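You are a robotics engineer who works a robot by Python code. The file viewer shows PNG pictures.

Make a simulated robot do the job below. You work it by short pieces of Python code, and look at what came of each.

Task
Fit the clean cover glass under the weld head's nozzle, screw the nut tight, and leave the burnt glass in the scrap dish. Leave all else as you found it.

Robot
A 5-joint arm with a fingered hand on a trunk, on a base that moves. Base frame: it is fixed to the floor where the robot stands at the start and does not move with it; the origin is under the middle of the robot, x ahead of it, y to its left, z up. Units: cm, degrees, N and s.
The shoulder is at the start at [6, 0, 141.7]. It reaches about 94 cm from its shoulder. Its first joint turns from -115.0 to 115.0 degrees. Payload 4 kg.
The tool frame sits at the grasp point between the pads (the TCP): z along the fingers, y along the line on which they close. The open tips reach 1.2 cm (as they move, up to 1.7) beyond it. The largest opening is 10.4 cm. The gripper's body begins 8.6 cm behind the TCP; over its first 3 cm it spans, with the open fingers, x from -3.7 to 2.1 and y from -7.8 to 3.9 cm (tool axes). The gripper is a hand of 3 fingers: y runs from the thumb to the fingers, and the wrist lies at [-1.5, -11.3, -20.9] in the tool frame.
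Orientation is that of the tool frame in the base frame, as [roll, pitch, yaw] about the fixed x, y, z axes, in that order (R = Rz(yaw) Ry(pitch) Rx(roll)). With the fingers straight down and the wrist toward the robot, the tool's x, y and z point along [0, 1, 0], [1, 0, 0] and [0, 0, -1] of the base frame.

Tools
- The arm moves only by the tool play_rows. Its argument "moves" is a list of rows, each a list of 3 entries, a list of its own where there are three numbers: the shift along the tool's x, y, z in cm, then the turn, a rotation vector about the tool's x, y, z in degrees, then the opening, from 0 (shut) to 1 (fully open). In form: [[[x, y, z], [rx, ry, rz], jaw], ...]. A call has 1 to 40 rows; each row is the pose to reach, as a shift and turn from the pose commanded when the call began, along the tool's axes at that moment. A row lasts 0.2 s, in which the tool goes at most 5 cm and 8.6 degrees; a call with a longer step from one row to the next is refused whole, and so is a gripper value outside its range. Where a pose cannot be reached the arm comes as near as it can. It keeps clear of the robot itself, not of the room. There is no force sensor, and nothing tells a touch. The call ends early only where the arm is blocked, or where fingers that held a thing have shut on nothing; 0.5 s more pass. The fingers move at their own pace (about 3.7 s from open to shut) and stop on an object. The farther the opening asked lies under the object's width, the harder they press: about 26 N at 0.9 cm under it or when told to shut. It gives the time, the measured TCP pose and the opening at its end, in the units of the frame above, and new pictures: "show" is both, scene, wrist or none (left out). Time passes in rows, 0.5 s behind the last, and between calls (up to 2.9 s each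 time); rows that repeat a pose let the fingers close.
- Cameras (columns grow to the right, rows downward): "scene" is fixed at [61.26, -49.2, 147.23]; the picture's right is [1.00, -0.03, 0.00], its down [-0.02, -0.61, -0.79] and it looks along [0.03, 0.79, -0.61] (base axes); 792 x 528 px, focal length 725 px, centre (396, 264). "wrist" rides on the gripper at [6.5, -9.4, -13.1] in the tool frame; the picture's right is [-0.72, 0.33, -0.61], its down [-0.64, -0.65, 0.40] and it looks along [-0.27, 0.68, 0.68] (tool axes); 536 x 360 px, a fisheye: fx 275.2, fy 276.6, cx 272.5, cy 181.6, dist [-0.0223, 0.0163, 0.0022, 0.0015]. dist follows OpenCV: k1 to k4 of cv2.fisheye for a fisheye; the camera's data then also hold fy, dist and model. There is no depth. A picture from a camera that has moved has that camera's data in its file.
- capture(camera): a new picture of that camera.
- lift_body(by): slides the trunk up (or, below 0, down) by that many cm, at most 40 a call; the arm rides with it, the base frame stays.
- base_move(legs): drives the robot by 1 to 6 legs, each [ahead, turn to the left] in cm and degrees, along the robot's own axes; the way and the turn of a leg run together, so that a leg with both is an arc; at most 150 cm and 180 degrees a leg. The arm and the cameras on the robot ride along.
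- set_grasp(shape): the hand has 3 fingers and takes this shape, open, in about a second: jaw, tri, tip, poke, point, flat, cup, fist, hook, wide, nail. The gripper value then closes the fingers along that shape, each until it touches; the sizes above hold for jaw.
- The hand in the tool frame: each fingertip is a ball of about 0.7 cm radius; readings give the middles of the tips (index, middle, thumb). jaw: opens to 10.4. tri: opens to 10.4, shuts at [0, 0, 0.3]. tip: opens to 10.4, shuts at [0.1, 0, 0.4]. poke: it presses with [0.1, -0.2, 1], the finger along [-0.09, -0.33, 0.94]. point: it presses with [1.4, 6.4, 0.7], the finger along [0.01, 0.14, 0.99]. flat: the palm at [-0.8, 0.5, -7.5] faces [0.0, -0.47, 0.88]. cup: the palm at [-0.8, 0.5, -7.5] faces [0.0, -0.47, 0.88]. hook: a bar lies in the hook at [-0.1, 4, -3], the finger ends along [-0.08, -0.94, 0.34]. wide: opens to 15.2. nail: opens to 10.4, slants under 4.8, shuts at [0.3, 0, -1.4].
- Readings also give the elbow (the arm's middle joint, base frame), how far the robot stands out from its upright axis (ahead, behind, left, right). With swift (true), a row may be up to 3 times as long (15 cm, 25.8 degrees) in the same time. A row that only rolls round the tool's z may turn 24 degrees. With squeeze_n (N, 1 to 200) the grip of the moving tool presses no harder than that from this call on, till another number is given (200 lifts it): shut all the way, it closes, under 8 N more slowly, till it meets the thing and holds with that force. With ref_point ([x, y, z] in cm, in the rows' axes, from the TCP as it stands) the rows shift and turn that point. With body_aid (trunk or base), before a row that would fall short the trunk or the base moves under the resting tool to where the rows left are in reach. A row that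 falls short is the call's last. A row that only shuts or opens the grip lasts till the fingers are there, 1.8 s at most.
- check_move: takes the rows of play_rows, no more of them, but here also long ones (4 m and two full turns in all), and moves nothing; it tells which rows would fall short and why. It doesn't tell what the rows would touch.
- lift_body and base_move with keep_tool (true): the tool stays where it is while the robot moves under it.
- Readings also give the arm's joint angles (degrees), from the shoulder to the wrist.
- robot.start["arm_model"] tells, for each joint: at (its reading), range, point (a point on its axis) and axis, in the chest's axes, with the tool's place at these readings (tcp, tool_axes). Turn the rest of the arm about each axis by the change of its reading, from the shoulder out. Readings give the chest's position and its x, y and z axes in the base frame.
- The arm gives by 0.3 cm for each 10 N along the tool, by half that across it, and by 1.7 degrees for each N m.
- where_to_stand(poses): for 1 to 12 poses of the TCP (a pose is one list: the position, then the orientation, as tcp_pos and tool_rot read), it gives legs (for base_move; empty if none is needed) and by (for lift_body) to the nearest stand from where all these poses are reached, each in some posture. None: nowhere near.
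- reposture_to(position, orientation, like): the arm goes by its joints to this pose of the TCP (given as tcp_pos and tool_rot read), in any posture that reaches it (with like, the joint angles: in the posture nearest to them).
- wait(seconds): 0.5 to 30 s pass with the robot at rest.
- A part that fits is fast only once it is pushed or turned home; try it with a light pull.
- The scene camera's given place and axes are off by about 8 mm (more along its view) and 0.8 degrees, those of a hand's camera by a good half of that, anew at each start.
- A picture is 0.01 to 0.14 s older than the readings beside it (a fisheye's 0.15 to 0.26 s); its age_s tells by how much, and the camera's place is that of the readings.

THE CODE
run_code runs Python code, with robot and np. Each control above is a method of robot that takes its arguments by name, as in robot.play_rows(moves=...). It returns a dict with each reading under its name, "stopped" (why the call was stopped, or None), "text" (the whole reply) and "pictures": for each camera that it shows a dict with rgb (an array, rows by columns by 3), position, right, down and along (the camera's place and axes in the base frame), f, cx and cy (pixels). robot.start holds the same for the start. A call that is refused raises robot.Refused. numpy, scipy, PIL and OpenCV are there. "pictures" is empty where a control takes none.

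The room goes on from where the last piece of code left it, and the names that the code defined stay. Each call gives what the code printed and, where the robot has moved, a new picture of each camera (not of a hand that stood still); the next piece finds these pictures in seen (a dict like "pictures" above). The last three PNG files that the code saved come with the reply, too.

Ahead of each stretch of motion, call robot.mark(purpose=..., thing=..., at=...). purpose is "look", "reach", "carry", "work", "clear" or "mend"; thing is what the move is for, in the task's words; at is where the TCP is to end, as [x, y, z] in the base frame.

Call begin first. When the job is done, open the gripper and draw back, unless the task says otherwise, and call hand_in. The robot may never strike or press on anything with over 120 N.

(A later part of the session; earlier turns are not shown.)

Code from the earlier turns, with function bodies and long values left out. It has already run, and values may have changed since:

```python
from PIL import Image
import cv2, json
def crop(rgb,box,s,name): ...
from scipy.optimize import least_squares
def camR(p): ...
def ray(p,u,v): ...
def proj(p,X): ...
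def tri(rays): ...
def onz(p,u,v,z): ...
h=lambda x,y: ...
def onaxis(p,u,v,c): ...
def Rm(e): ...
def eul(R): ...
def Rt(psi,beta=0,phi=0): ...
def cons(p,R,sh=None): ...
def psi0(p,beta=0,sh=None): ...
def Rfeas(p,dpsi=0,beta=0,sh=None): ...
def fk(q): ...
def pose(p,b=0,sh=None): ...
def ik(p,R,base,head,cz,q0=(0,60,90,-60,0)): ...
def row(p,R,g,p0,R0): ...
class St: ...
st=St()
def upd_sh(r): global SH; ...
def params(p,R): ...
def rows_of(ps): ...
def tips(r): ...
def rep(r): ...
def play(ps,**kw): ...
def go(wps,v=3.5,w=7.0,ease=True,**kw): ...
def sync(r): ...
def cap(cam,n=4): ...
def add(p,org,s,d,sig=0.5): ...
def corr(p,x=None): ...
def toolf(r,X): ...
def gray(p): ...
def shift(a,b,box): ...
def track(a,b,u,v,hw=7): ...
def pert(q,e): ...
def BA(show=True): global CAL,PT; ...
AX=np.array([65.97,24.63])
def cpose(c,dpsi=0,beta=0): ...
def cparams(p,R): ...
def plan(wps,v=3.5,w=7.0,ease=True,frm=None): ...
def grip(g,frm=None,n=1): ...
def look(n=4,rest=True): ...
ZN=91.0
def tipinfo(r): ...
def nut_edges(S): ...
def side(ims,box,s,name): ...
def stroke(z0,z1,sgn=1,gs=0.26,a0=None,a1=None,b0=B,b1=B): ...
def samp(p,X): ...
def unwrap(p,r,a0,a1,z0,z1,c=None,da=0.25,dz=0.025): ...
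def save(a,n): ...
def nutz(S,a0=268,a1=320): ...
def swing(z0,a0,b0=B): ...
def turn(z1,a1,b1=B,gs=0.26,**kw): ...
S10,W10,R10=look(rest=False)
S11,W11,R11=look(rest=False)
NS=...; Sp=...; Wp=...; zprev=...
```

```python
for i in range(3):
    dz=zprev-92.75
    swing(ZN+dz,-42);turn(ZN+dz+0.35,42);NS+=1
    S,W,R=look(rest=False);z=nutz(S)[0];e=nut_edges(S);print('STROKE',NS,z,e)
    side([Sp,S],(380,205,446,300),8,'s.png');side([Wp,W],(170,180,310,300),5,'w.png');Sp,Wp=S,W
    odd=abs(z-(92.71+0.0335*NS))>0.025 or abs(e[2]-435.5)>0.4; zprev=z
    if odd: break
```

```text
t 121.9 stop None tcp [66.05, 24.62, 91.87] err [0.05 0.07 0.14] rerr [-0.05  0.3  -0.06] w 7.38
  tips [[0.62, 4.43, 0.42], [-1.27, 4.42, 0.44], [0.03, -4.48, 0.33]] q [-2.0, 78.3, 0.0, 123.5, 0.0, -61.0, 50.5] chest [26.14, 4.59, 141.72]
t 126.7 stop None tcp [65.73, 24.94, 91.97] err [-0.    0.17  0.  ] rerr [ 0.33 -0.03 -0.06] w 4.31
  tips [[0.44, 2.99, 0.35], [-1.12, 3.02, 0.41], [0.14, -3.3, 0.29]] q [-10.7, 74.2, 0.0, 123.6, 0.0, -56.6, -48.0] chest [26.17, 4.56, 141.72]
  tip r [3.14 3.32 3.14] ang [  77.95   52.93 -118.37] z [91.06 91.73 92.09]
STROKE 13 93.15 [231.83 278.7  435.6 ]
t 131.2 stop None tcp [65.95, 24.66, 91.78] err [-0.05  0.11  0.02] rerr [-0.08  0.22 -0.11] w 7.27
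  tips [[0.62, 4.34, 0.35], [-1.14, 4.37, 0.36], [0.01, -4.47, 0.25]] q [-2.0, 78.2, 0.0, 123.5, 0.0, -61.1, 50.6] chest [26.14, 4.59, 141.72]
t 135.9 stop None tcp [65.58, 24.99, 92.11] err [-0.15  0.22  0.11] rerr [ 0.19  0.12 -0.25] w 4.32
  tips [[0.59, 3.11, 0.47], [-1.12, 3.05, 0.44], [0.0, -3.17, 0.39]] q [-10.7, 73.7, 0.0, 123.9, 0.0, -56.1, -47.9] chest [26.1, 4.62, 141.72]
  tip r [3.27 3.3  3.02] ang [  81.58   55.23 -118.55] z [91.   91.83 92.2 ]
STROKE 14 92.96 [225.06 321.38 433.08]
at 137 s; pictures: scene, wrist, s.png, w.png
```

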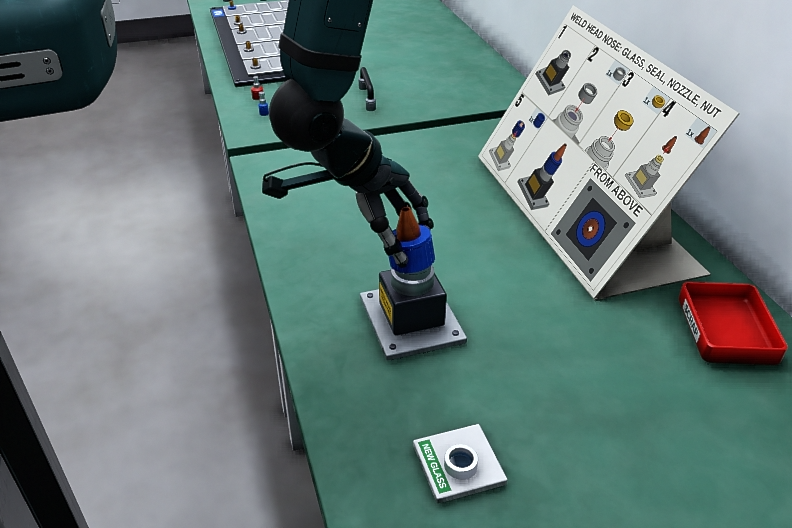

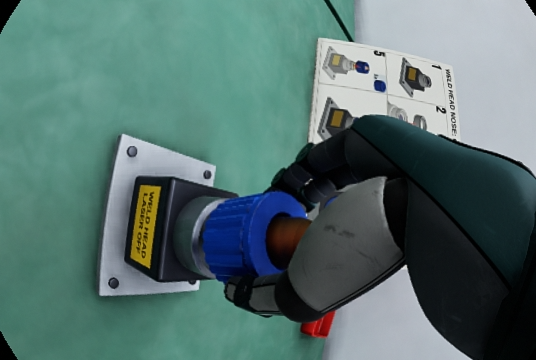

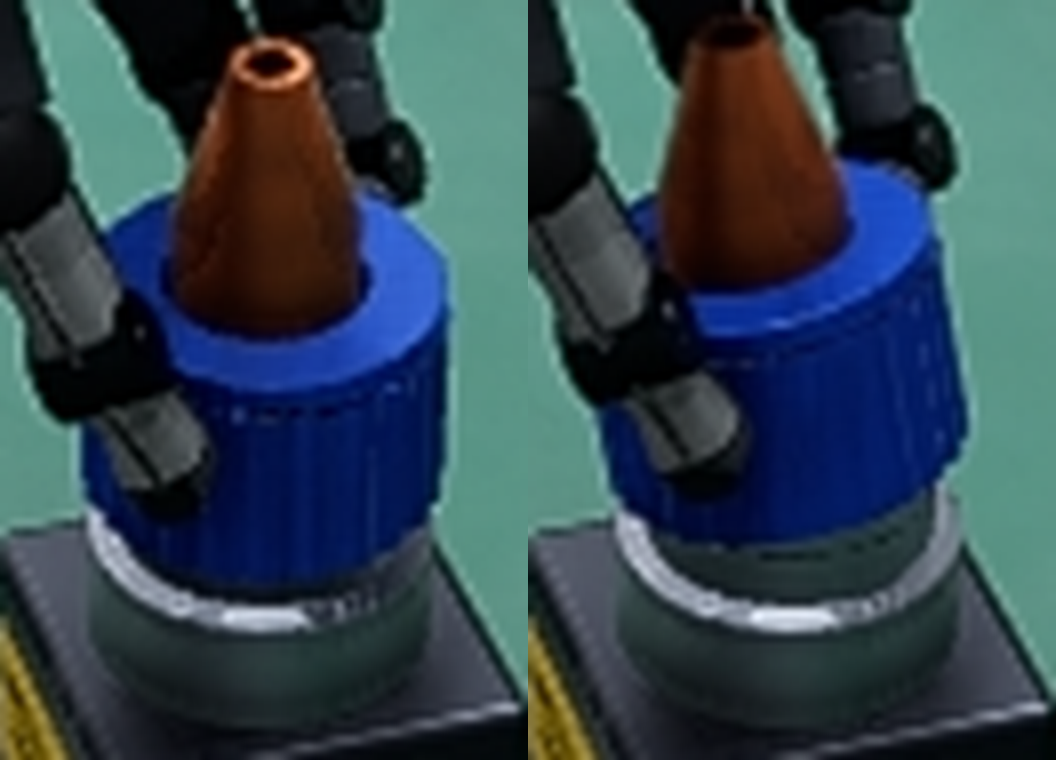

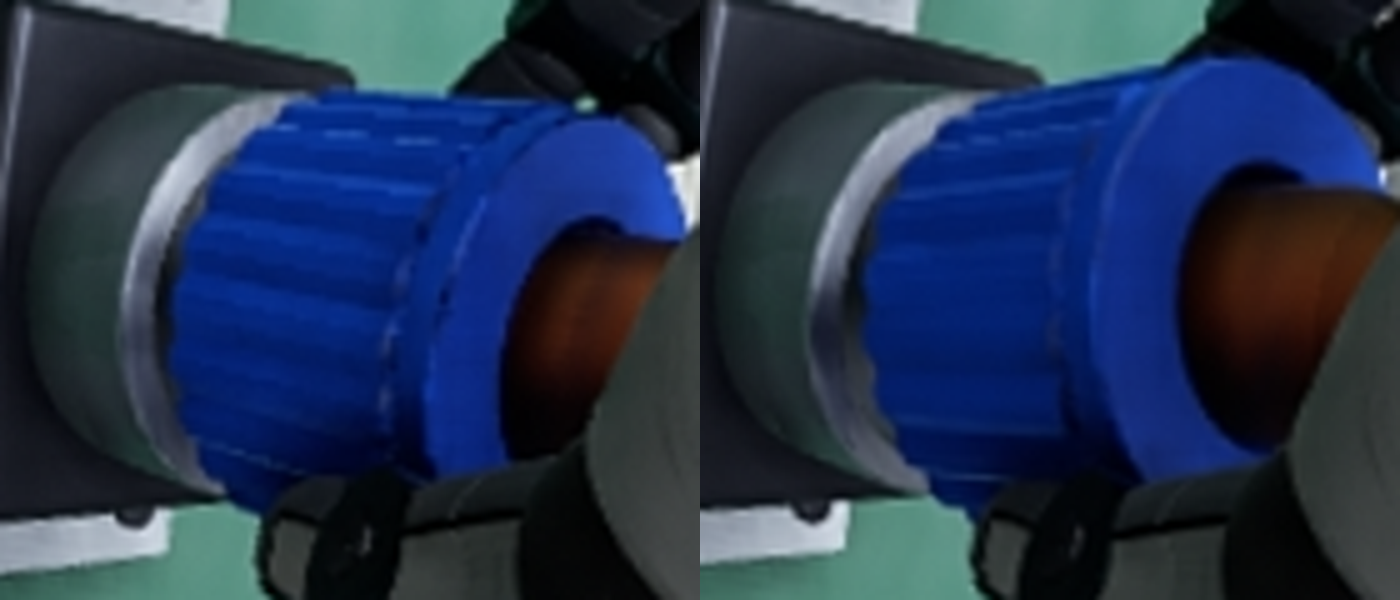

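```python
S12,W12,R12=look(rest=False)
def circ(c,ax,r,n=72,a0=0,a1=360):
    ax=np.array(ax,float);ax/=np.linalg.norm(ax); e1=np.array([1,0,0.])-ax*ax[0];e1/=np.linalg.norm(e1);e2=np.cross(ax,e1)
    t=np.radians(np.linspace(a0,a1,n))[:,None]; return np.array(c)+r*(np.cos(t)*e1+np.sin(t)*e2)
def overlay(p,curves,box,s,name=None,pts=(),gain=1.0):
    im=np.array(Image.fromarray(np.clip(np.asarray(p['rgb'])*gain,0,255).astype(np.uint8)).crop(box).resize(((box[2]-box[0])*s,(box[3]-box[1])*s),Image.LANCZOS)); q=corr(p)
    for C in curves:
        for u in (proj(q,C)-box[:2])*s: cv2.circle(im,(int(u[0]),int(u[1])),1,(255,40,40),-1)
    for X in pts:
        u=(proj(q,X)[0]-box[:2])*s; cv2.drawMarker(im,(int(u[0]),int(u[1])),(255,0,255),cv2.MARKER_CROSS,10,1)
    if name: save(im,name)
    return im
def cdist(q,C,uv):
    U=proj(q,C); A,Bq=U[:-1],U[1:]; D=Bq-A; out=[]
    for x in np.atleast_2d(uv):
        t=np.clip(((x-A)*D).sum(1)/(D*D).sum(1),0,1); d=x-A-t[:,None]*D; i=np.argmin((d*d).sum(1)); out.append((D[i,0]*d[i,1]-D[i,1]*d[i,0])/np.linalg.norm(D[i]))
    return np.array(out)
sp_=np.array([(850,158),(900,168),(928,205),(915,255),(860,302),(790,328),(720,335)]);sp_=(sp_-[528,0])/8+[380,205]
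wp_=np.array([(1230,57),(1160,82),(1115,160),(1095,270),(1108,380),(1140,455),(1300,80),(1360,140)]);wp_=(wp_-[700,0])/5+[170,180]
def f(x):
    C=circ(x[:3],[x[3],x[4],1],2.72,200); return np.r_[cdist(corr(S12),C,sp_),cdist(corr(W12),C,wp_)/1.5]
o=least_squares(f,[65.5,25,93.5,-.15,.15]);print(o.x,o.fun)
nax=np.array([o.x[3],o.x[4],1]);nax/=np.linalg.norm(nax);nc=o.x[:3];print(np.degrees(np.arccos(nax[2])),'bottom',nc-3.75*nax)
cs=[circ(nc,nax,2.72),circ(nc,nax,1.62),circ(nc-3.7*nax,nax,2.82)]
overlay(S12,cs,(380,195,446,300),10,'s.png',tips(st.r));overlay(W12,cs,(170,170,330,310),7,'w.png',tips(st.r))
print(toolf(st.r,nc),Rm(st.r['tool_rot']).T@nax)
```

```text
[65.58 25.26 93.5  -0.2   0.15] [ 0.56  0.72 -0.75 -0.53  0.41  0.65  0.33 -0.27  0.74 -0.03 -0.35 -0.39 -0.37 -0.76 -0.18]
14.028273344976357 bottom [66.31 24.71 89.86]
[-0.57  0.05 -1.29] [-0.25 -0.07 -0.97]
at 140 s; pictures: s.png, w.png
```

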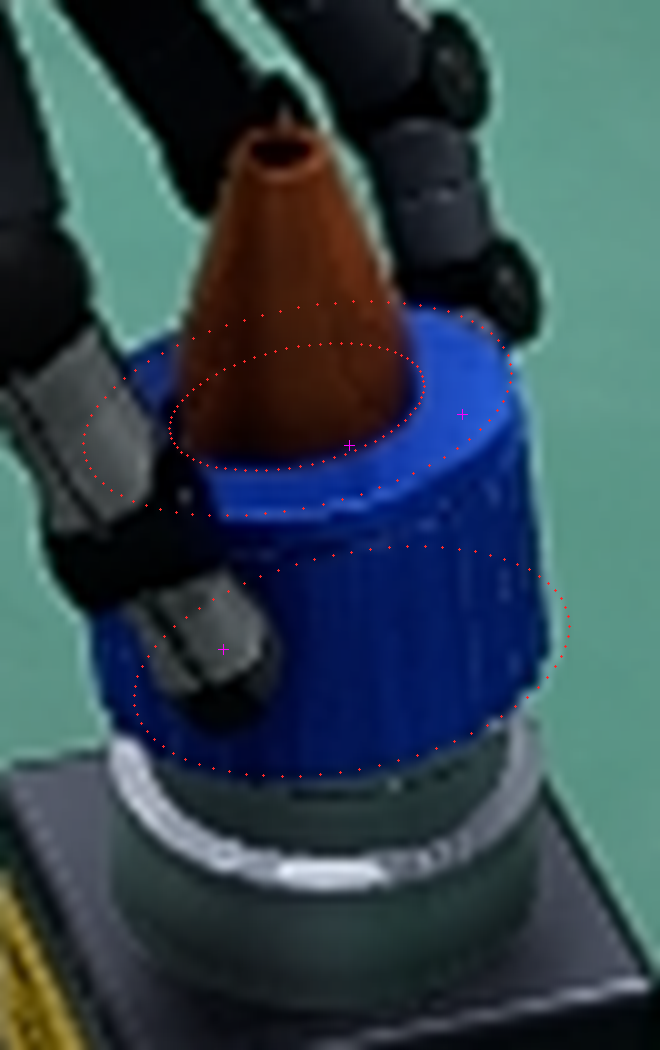

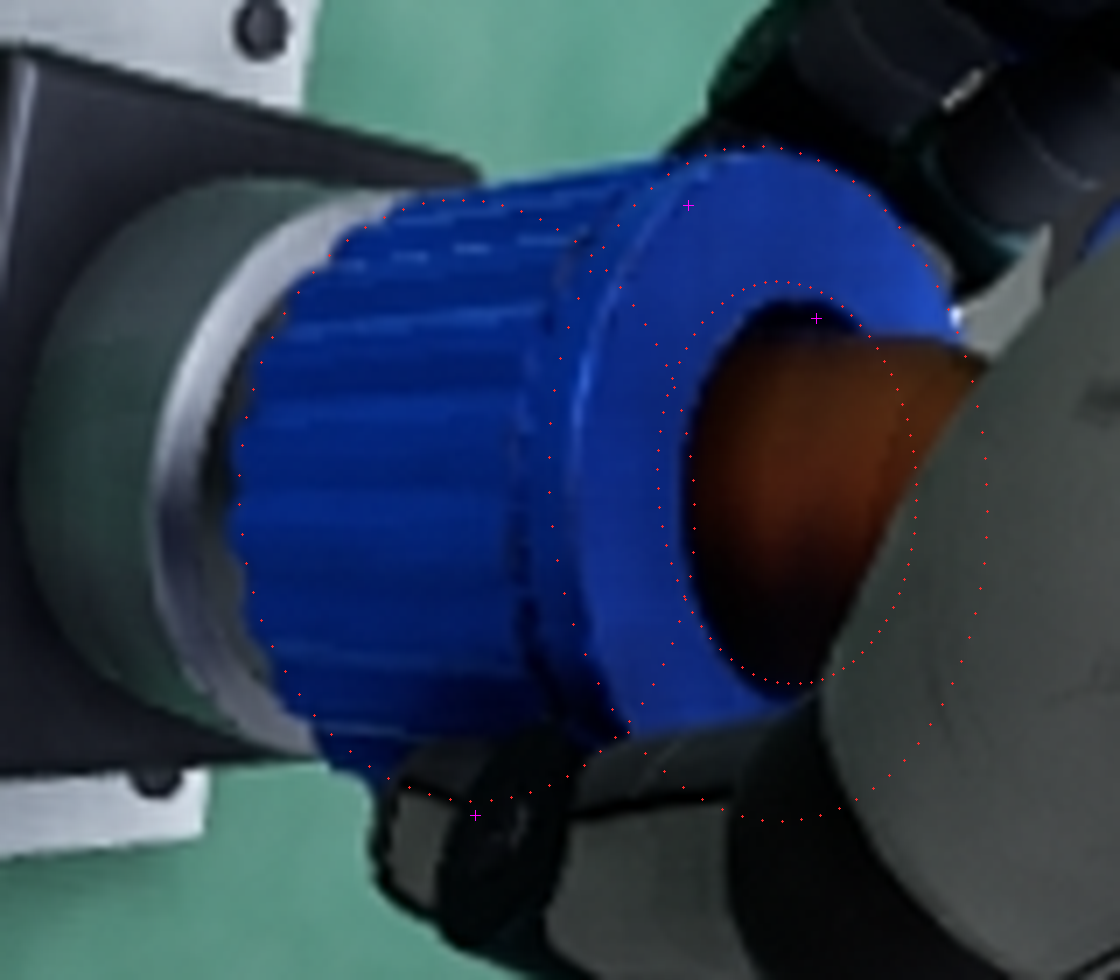

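```python
def px(l,org,s): return np.array(l,float)/s+org
st_=px([(430,307),(480,325),(507,365),(495,425),(440,470),(350,505),(250,520),(160,335)],(380,195),10)
sb_=px([(300,780),(400,768),(480,730),(535,680),(548,640),(200,772),(130,735),(100,690)],(380,195),10)
wt_=px([(760,152),(690,178),(620,260),(580,400),(578,540),(610,680),(850,180),(920,250)],(170,170),7)
wb_=px([(400,200),(330,255),(255,365),(230,450),(238,570),(270,670),(320,760)],(170,170),7)
def f(x):
    ax=np.array([x[3],x[4],1]);ax/=np.linalg.norm(ax)
    C=circ(x[:3],ax,x[6],200);D=circ(x[:3]-x[5]*ax,ax,2.8,200)
    return np.r_[cdist(corr(S12),C,st_),cdist(corr(W12),C,wt_)/1.5,cdist(corr(S12),D,sb_),cdist(corr(W12),D,wb_)/1.5]
o=least_squares(f,[65.5,25,93.5,-.15,.15,3.7,2.72]);print(o.x,o.fun)
nax=np.array([o.x[3],o.x[4],1]);nax/=np.linalg.norm(nax);nc=o.x[:3];print(np.degrees(np.arccos(nax[2])),'bottom',nc-3.75*nax)
nct=st.R.T@(nc-np.array(st.r['tcp_pos']));nat=st.R.T@nax;print(nct,nat)
def f(x):
    p,R=cpose(x[:3],x[3],x[4]); return np.r_[p+R@nct-[*AX,93.3],10*(R@nat)[:2]]
o2=least_squares(f,[*AX,91.6,25,0]);print(o2.x,o2.fun,cparams(st.p,st.R))
```

```text
[65.54 25.11 93.66 -0.12  0.14  3.79  2.79] [ 0.2   0.38 -0.55 -0.36  0.03  0.42  0.84  0.01 -0.02  0.3   0.57  0.03 -0.41 -0.7  -0.26  0.28  0.22  0.47 -0.05 -0.04  0.27  0.43  0.19  0.84  0.5  -0.76
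 -0.38  0.06 -0.44 -0.45  0.76]
10.386148086134769 bottom [65.97 24.6  89.98]
[-0.66 -0.12 -1.41] [-0.32 -0.05 -0.94]
[66.03 24.61 91.46 28.1   3.09] [ 0. -0. -0. -0. -0.] [65.97 24.63 91.75 42.    8.  ]
at 140 s; pictures: none, as the robot has not moved
```

```python
ps=plan([[66.0,24.62,91.65,28,3,st.g]],w=4)
robot.mark(purpose='work',thing='nut',at=list(map(float,ps[-1][0])))
play(ps)
S13,W13,R13=look()
cs=[circ([*AX,93.5],[0,0,1],2.75),circ([*AX,89.7],[0,0,1],2.8),circ([*AX,97.34],[0,0,1],.65,24)]
overlay(S13,cs,(380,195,446,300),10,'s.png');overlay(W13,cs,(170,170,330,310),7,'w.png');
```

```text
t 141.3 stop None tcp [65.9, 24.89, 92.04] err [0.07 0.12 0.1 ] rerr [ 0.1   0.19 -0.07] w 4.32
  tips [[0.59, 3.11, 0.47], [-1.12, 3.05, 0.44], [0.12, -3.17, 0.35]] q [-8.8, 73.3, 0.0, 123.4, 0.0, -54.7, -31.6] chest [26.15, 4.59, 141.71]
t 141.8 stop None tcp [65.9, 24.83, 92.08] err [0.07 0.06 0.14] rerr [ 0.04  0.1  -0.07] w 4.36
  tips [[0.59, 3.11, 0.47], [-1.12, 2.97, 0.42], [0.03, -3.22, 0.21]] q [-8.8, 73.2, 0.0, 123.3, 0.0, -54.7, -31.5] chest [26.15, 4.59, 141.71]
at 142 s; pictures: scene, wrist, s.png, w.png
```

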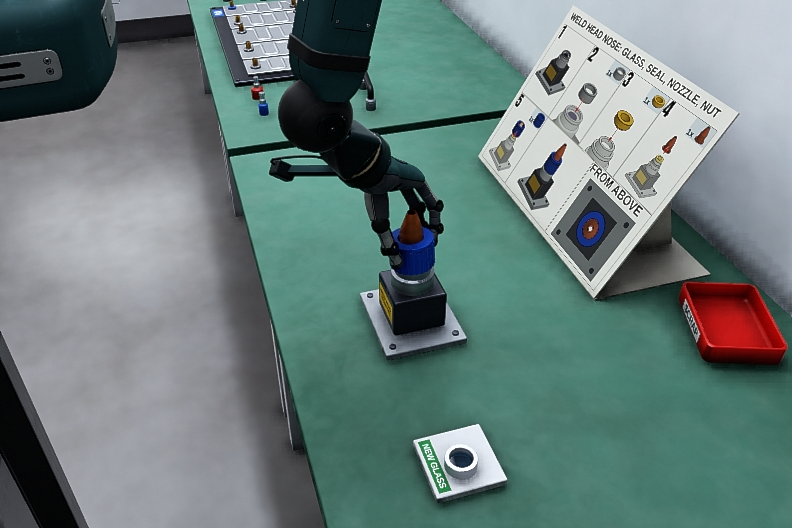

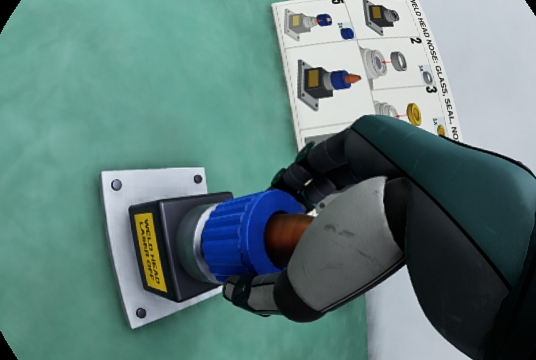

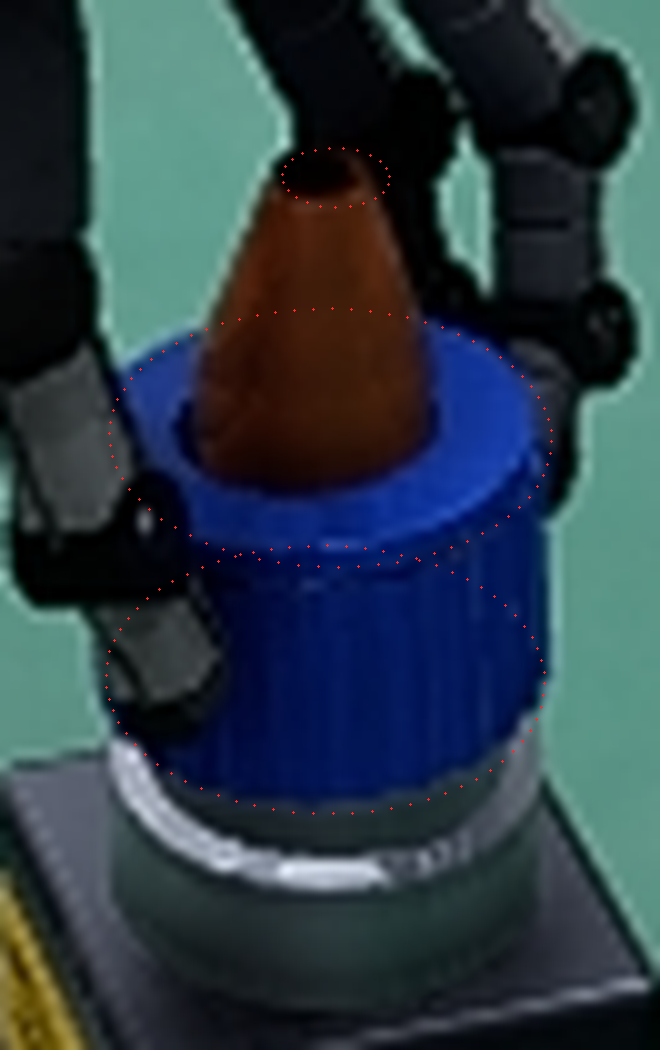

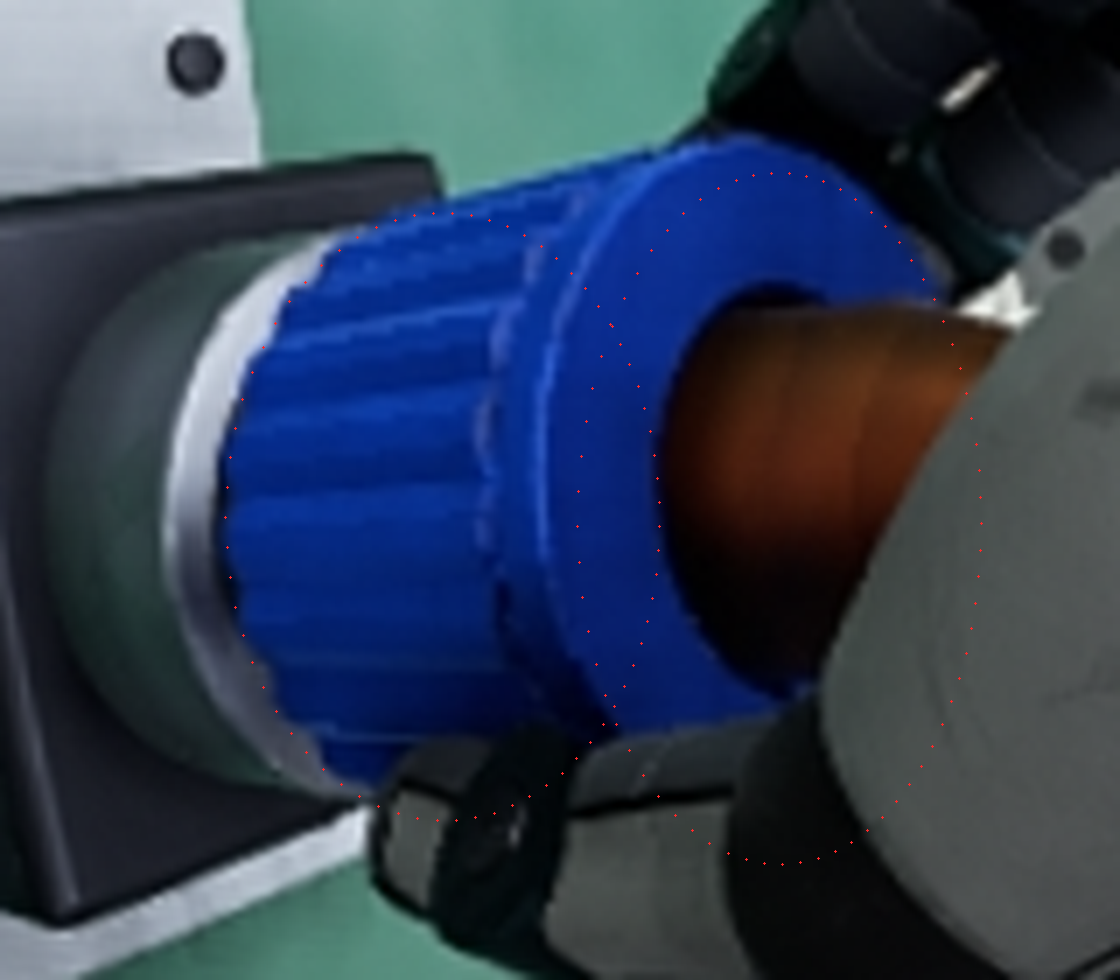

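```python
robot.mark(purpose='reach',thing='nut',at=[*map(float,AX),91.85])
a=grip(0.70); b=plan([[*AX,91.5,0,0,0.70]],frm=a[-1]); play(a+b)
S14,W14,R14=look();print(nutz(S14),nut_edges(S14))
cs=[circ([*AX,93.17],[0,0,1],2.75),circ([*AX,89.4],[0,0,1],2.8),circ([*AX,97.34],[0,0,1],.65,24)]
overlay(S14,cs,(370,195,456,300),10,'s.png');overlay(W14,cs,(170,150,340,310),6,'w.png');
```

```text
t 144.2 stop None tcp [65.95, 24.82, 91.87] err [0.03 0.08 0.02] rerr [-0.04  0.09 -0.16] w 7.38
  tips [[0.61, 4.4, 0.39], [-1.12, 4.41, 0.37], [0.01, -4.54, 0.28]] q [-5.5, 73.3, 0.0, 122.8, 0.0, -52.9, 0.2] chest [26.14, 4.58, 141.72]
t 144.7 stop None tcp [65.96, 24.81, 91.87] err [0.04 0.07 0.02] rerr [ 0.    0.22 -0.06] w 7.38
  tips [[0.61, 4.4, 0.39], [-1.12, 4.41, 0.37], [0.01, -4.54, 0.28]] q [-5.5, 73.3, 0.0, 122.8, 0.0, -52.9, 0.1] chest [26.14, 4.59, 141.72]
(np.float64(92.82), np.float64(88.96)) [228.8  277.82 433.87]
at 145 s; pictures: scene, wrist, s.png, w.png
```

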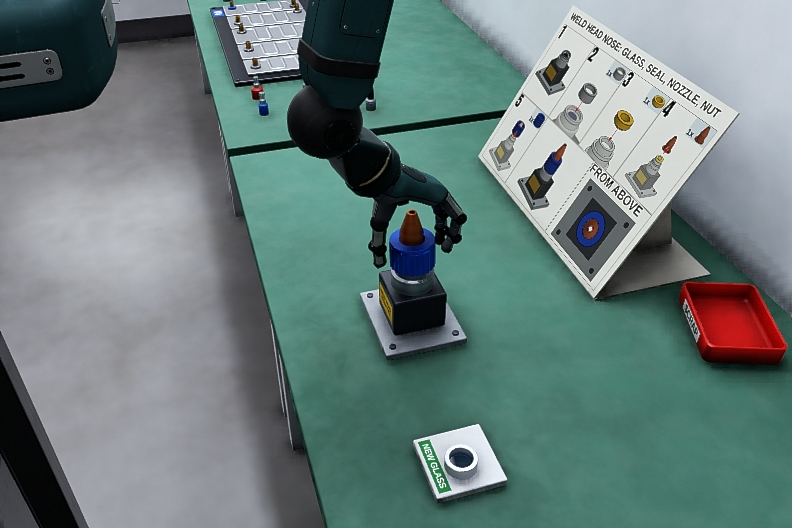

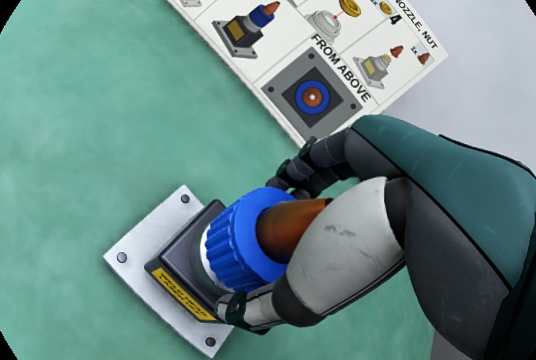

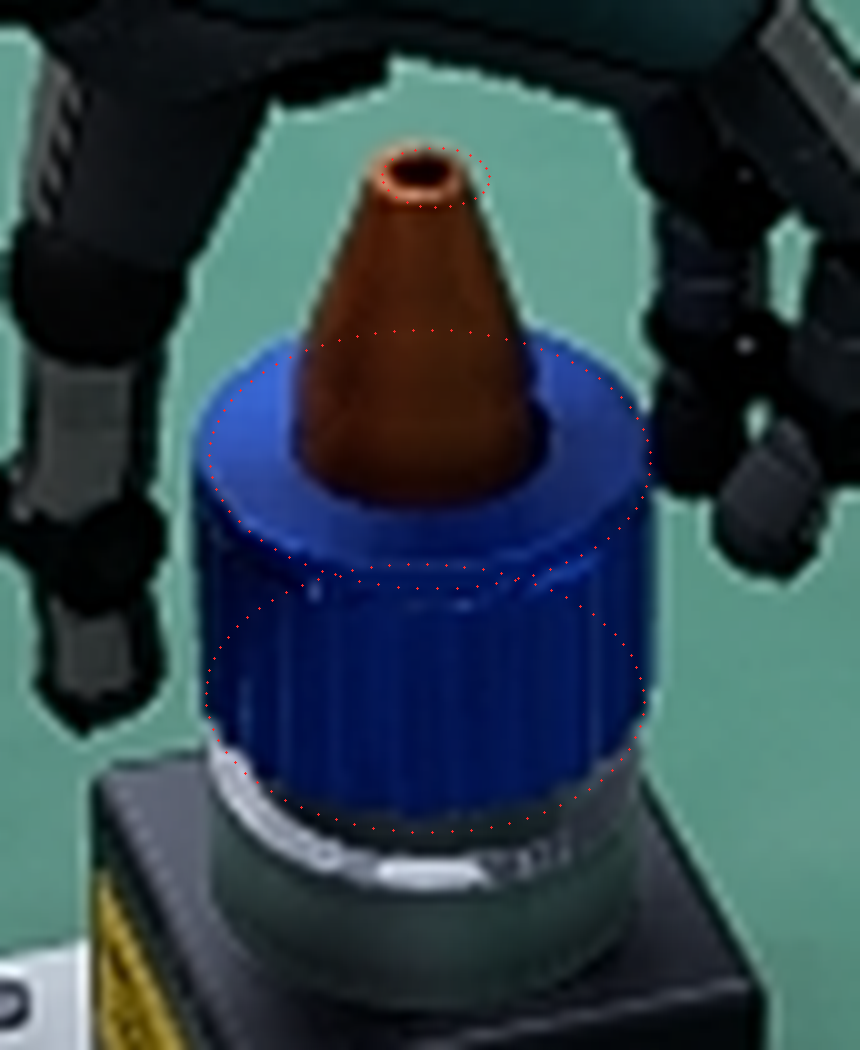

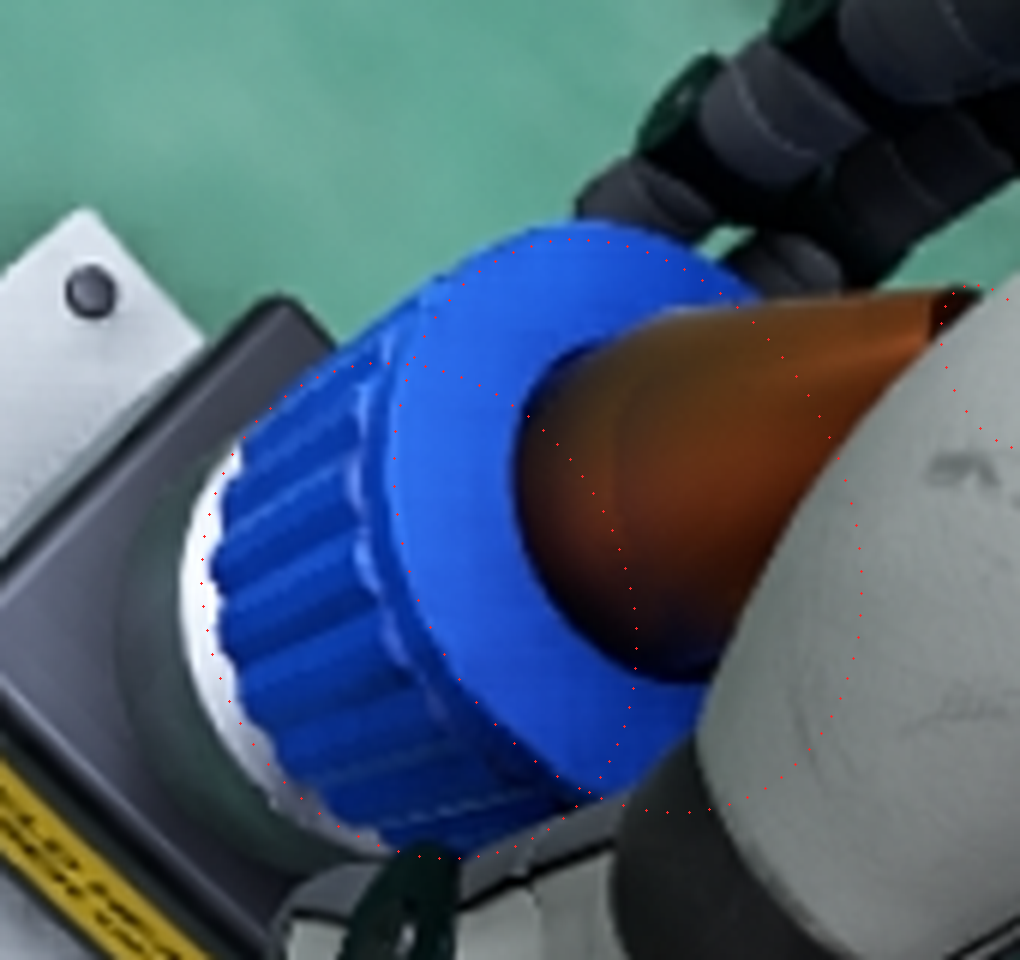

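```python
robot.mark(purpose='carry',thing='nut',at=[*map(float,AX),94.3])
r=play(grip(0.26),squeeze_n=12);tipinfo(r)
S15,W15,R15=look(rest=False)
go([[AX[0]-0.08,AX[1]+0.03,94.0,0,0,st.g]],v=0.7)
S16,W16,R16=look(rest=False)
side([S15,S16],(370,185,456,300),8,'s.png');side([W15,W16],(170,150,340,310),5,'w.png')
```

```text
t 146.0 stop None tcp [66.03, 24.78, 91.83] err [ 0.11  0.04 -0.02] rerr [-0.04  0.31 -0.06] w 4.88
  tips [[0.55, 3.18, 0.37], [-1.09, 3.18, 0.42], [-0.01, -3.33, 0.29]] q [-5.5, 73.3, 0.0, 122.7, 0.0, -52.8, 0.0] chest [26.18, 4.58, 141.71]
  tip r [3.36 3.44 3.21] ang [  36.92    9.05 -156.18] z [91.44 91.39 91.56]
t 147.3 stop None tcp [65.91, 24.79, 94.26] err [ 0.07  0.02 -0.09] rerr [ 0.09  0.27 -0.05] w 4.77
  tips [[0.55, 3.18, 0.37], [-1.17, 3.1, 0.42], [0.05, -3.31, 0.33]] q [-5.6, 68.8, 0.0, 126.5, 0.0, -52.0, 0.1] chest [26.16, 4.6, 141.72]
at 147 s; pictures: scene, wrist, s.png, w.png
```

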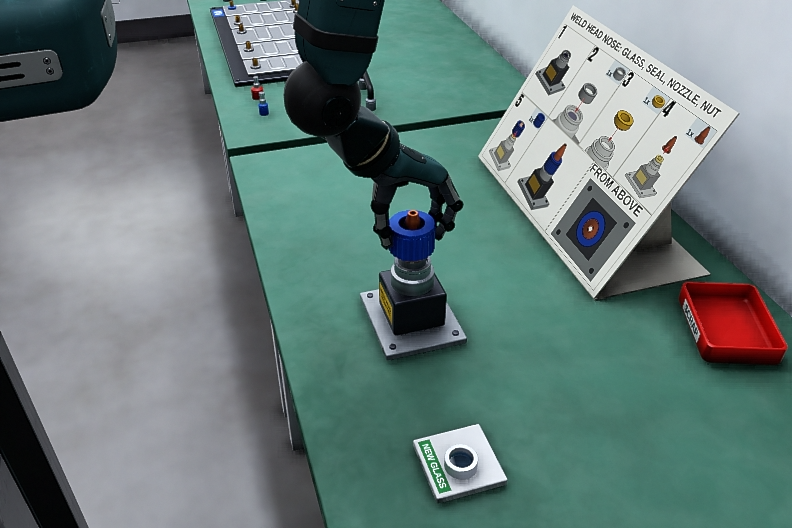

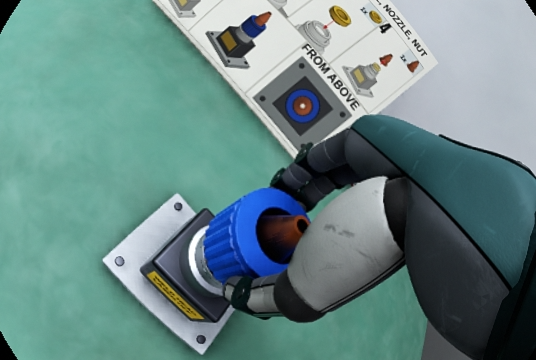

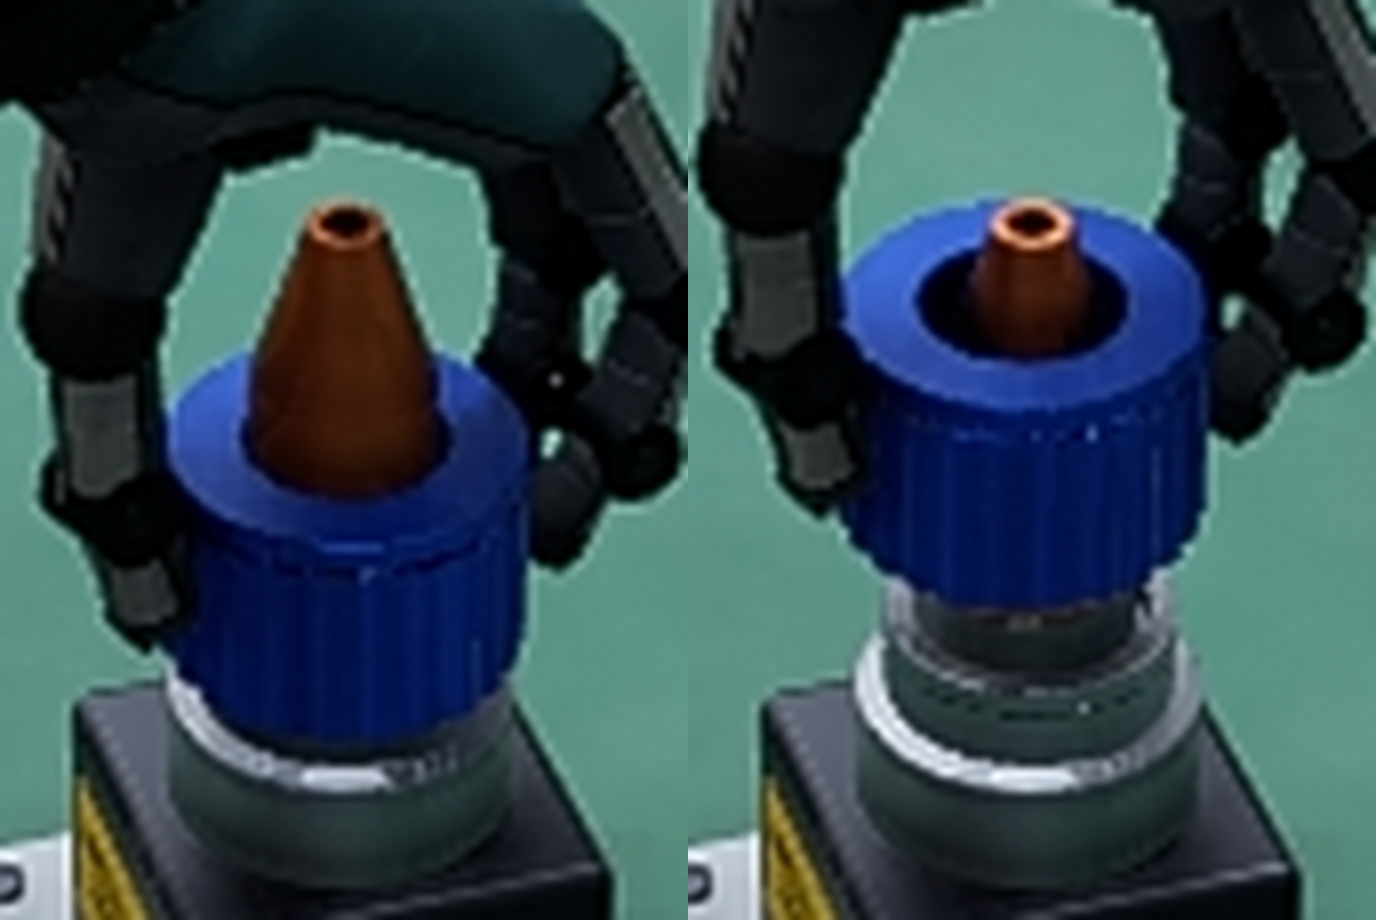

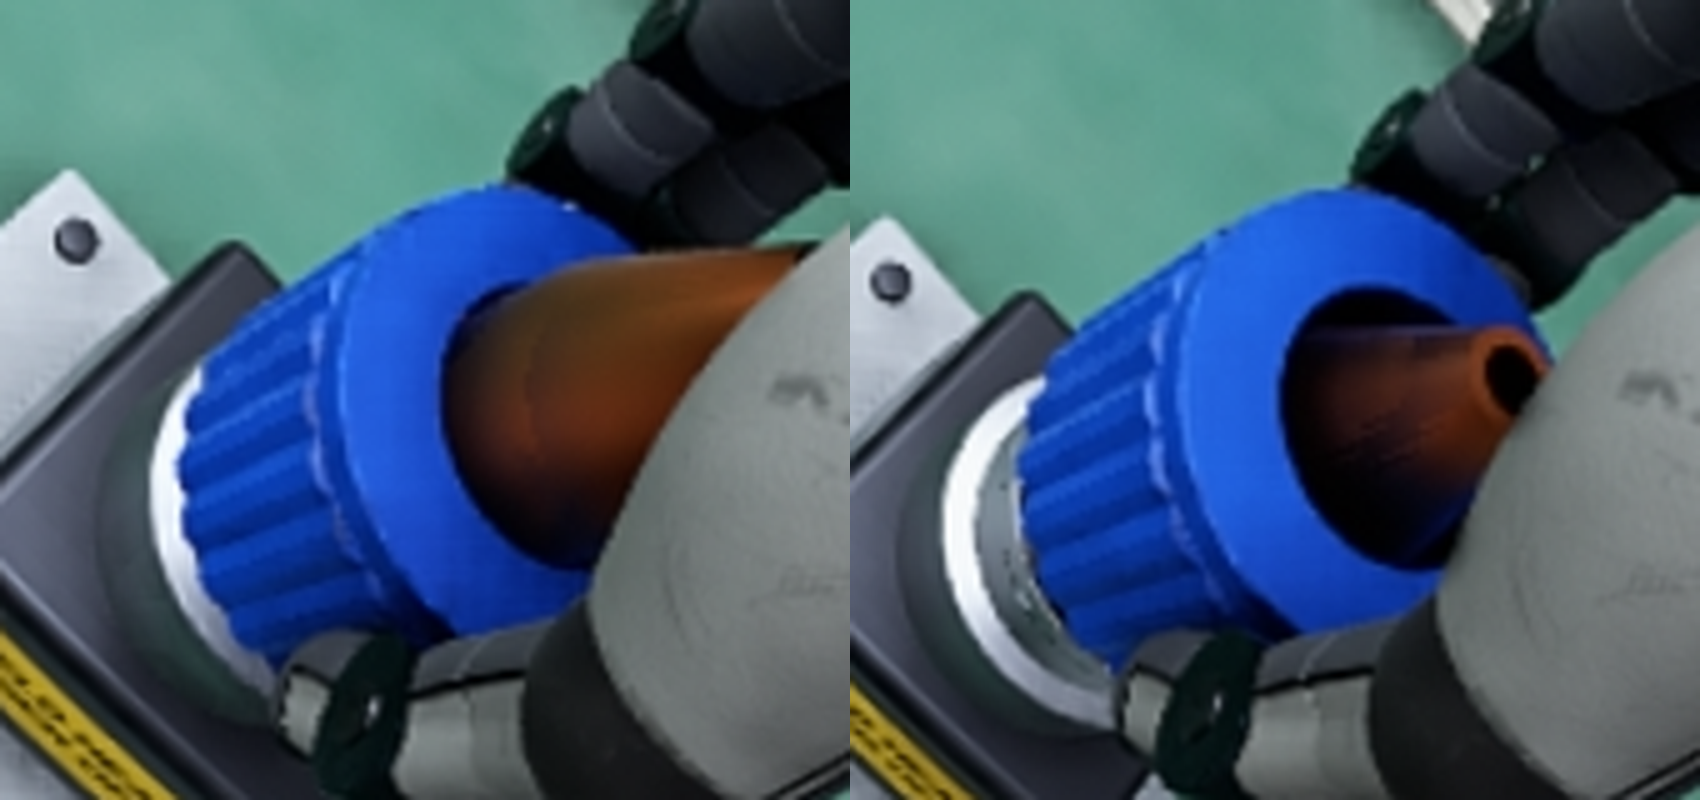

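```python
NUT=np.array([76.0,38.0]);g=st.g
robot.mark(purpose='carry',thing='nut',at=[*NUT,82.3])
go([[65.89,24.66,99.6,0,0,g],[66.6,25.6,101,0,0,g],[73,34,99,0,0,g],[*NUT,90,0,0,g],[*NUT,83.2,0,0,g],[*NUT,82.0,0,0,g]],v=[2,2,3,3,3,0.7])
S17,W17,R17=look()
cs=[circ([*NUT,83.85],[0,0,1],2.75),circ([*NUT,80.05],[0,0,1],2.8)]
overlay(S17,cs,(440,190,540,300),8,'s.png');overlay(W17,cs,(170,150,340,310),5,'w.png');crop(S17['rgb'],(375,200,451,305),12,'s2.png')
```

```text
t 150.9 stop None tcp [75.97, 38.07, 82.25] err [ 0.04 -0.03 -0.1 ] rerr [-0.    0.    0.03] w 4.74
  tips [[0.6, 3.07, 0.4], [-1.13, 3.09, 0.39], [0.05, -3.24, 0.31]] q [-13.7, 90.4, 0.0, 81.1, 0.0, -28.4, 0.0] chest [26.14, 4.6, 141.71]
t 151.4 stop None tcp [75.97, 38.07, 82.26] err [ 0.04 -0.03 -0.09] rerr [-0.    0.    0.03] w 4.74
  tips [[0.6, 3.07, 0.4], [-1.13, 3.09, 0.39], [0.05, -3.24, 0.31]] q [-13.7, 90.3, 0.0, 81.1, 0.0, -28.4, 0.0] chest [26.14, 4.6, 141.71]
at 151 s; pictures: scene, wrist, s.png, w.png, s2.png
```

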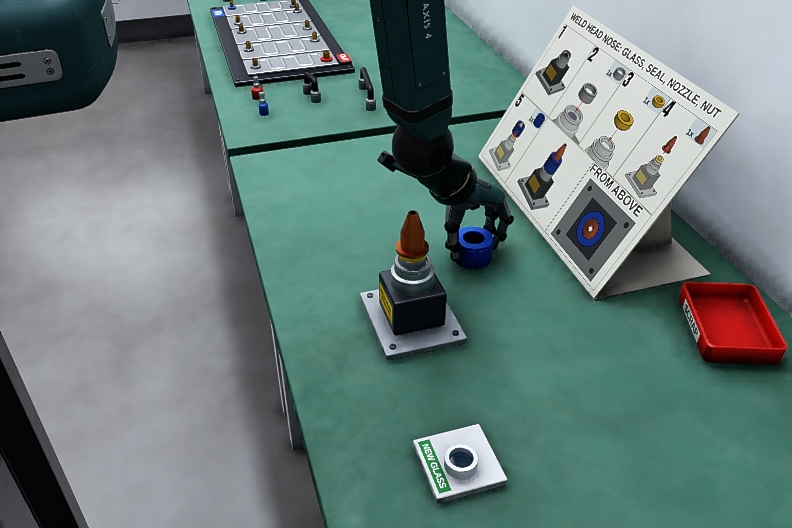

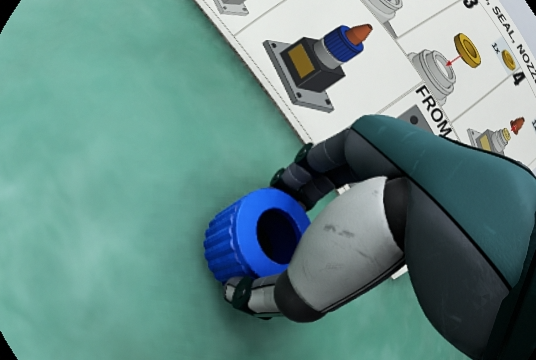

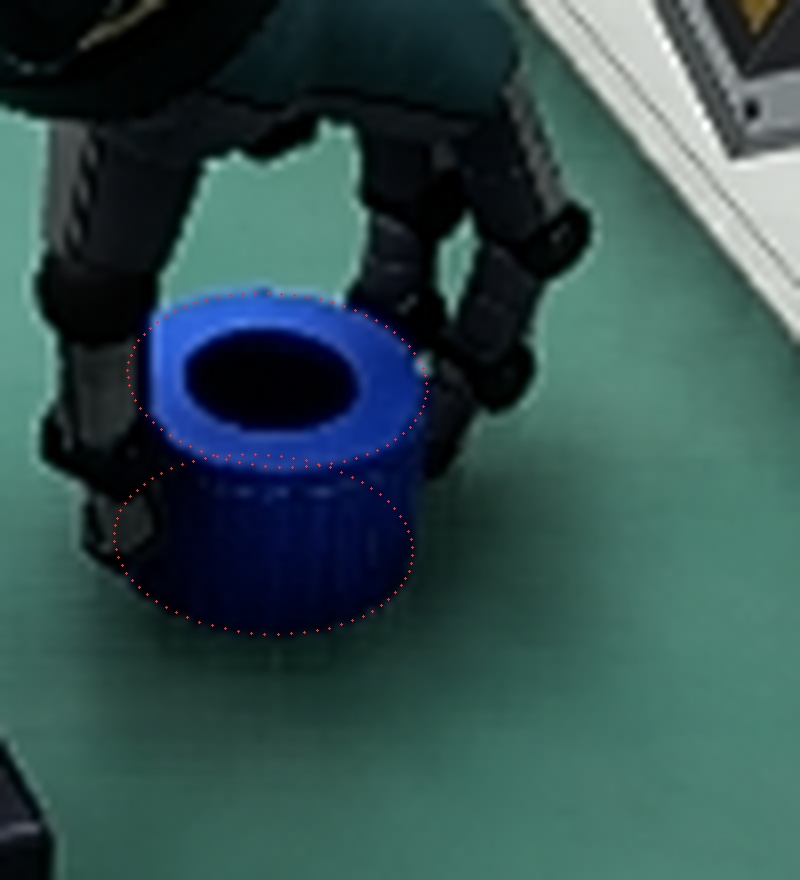

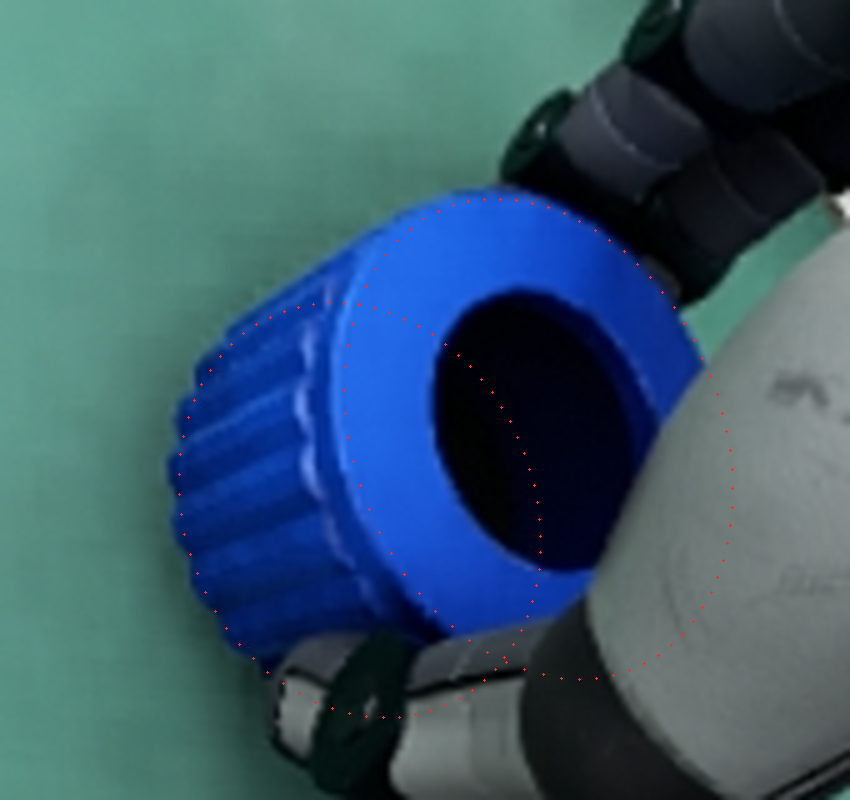

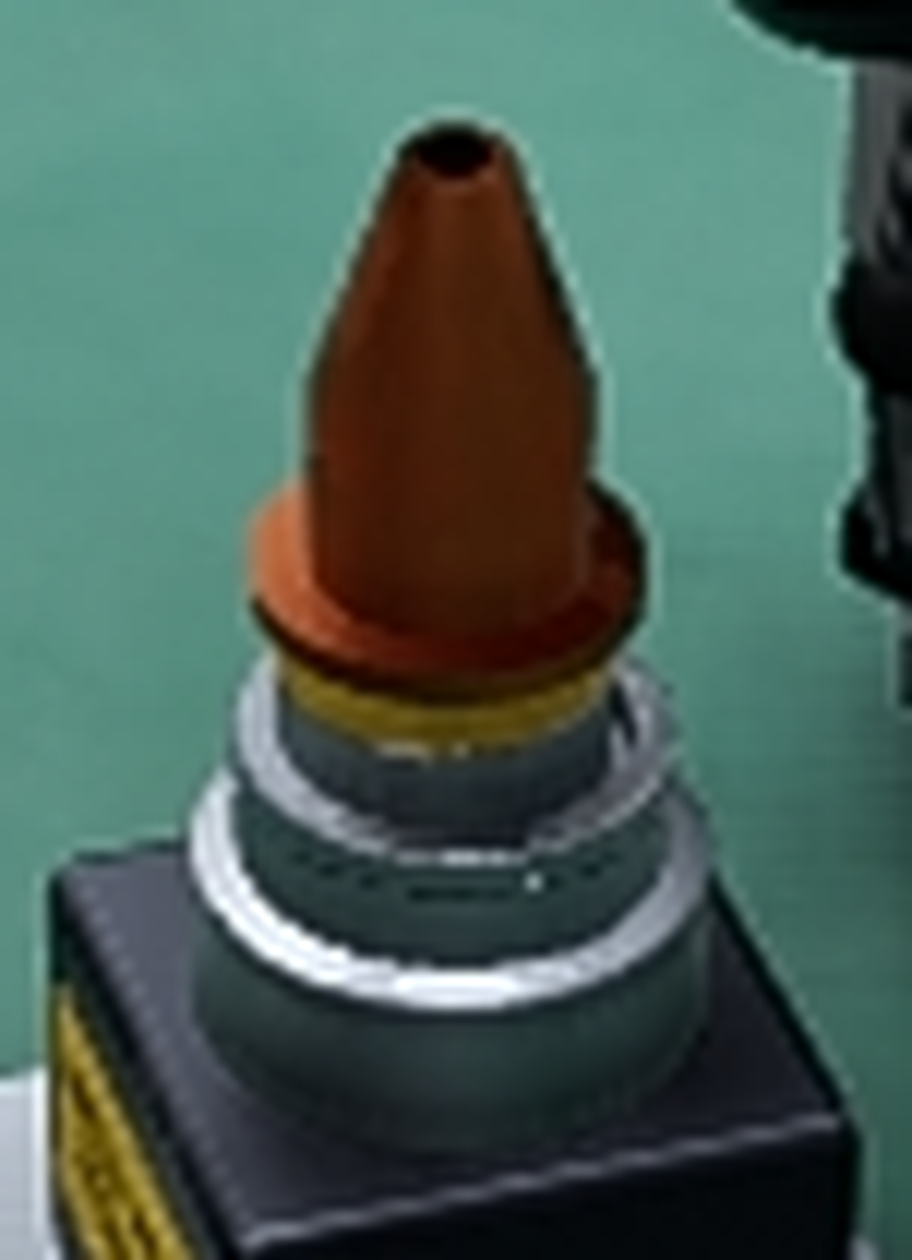

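```python
robot.mark(purpose='clear',thing='nut',at=[*NUT,88])
play(grip(0.62))
S18=cap('scene')
robot.mark(purpose='reach',thing='nozzle',at=[65.8,24.8,93.95])
NZ=np.array([65.82,24.68])
go([[*NUT,86,0,0,.62],[74,35.5,96,0,0,.55],[68,27.5,100,0,0,.47],[*NZ,98.5,0,0,.47],[*NZ,93.65,0,0,.47]],v=[2.5,3.5,3.5,2.5,1.8])
S19,W19,R19=look()
cs=[circ([*AX,92.4],[0,0,1],2.05),circ([*AX,90.2],[0,0,1],2.3),circ([*AX,97.34],[0,0,1],.65,24)]
overlay(S19,cs,(370,185,510,305),8,'s.png');overlay(W19,cs,(160,150,340,320),6,'w.png');
```

```text
t 152.4 stop None tcp [75.97, 38.07, 82.28] err [ 0.04 -0.03 -0.07] rerr [-0.    0.    0.03] w 6.57
  tips [[0.68, 3.99, 0.46], [-1.12, 4.01, 0.35], [0.01, -4.16, 0.27]] q [-13.7, 90.3, 0.0, 81.1, 0.0, -28.4, 0.0] chest [26.14, 4.6, 141.72]
t 155.6 stop None tcp [65.74, 24.7, 94.0] err [-0.03 -0.09  0.  ] rerr [-0.04  0.09 -0.02] w 4.81
  tips [[0.69, 3.08, 0.45], [-1.1, 3.08, 0.38], [-0.01, -3.14, 0.23]] q [-5.6, 69.6, 0.0, 126.1, 0.0, -52.7, 0.0] chest [26.15, 4.59, 141.72]
t 156.1 stop None tcp [65.72, 24.69, 94.03] err [-0.05 -0.1   0.03] rerr [-0.04  0.09 -0.02] w 4.81
  tips [[0.69, 3.08, 0.45], [-1.1, 3.08, 0.38], [-0.01, -3.14, 0.23]] q [-5.6, 69.6, 0.0, 126.2, 0.0, -52.7, 0.0] chest [26.14, 4.59, 141.71]
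at 156 s; pictures: scene, wrist, s.png, w.png
```

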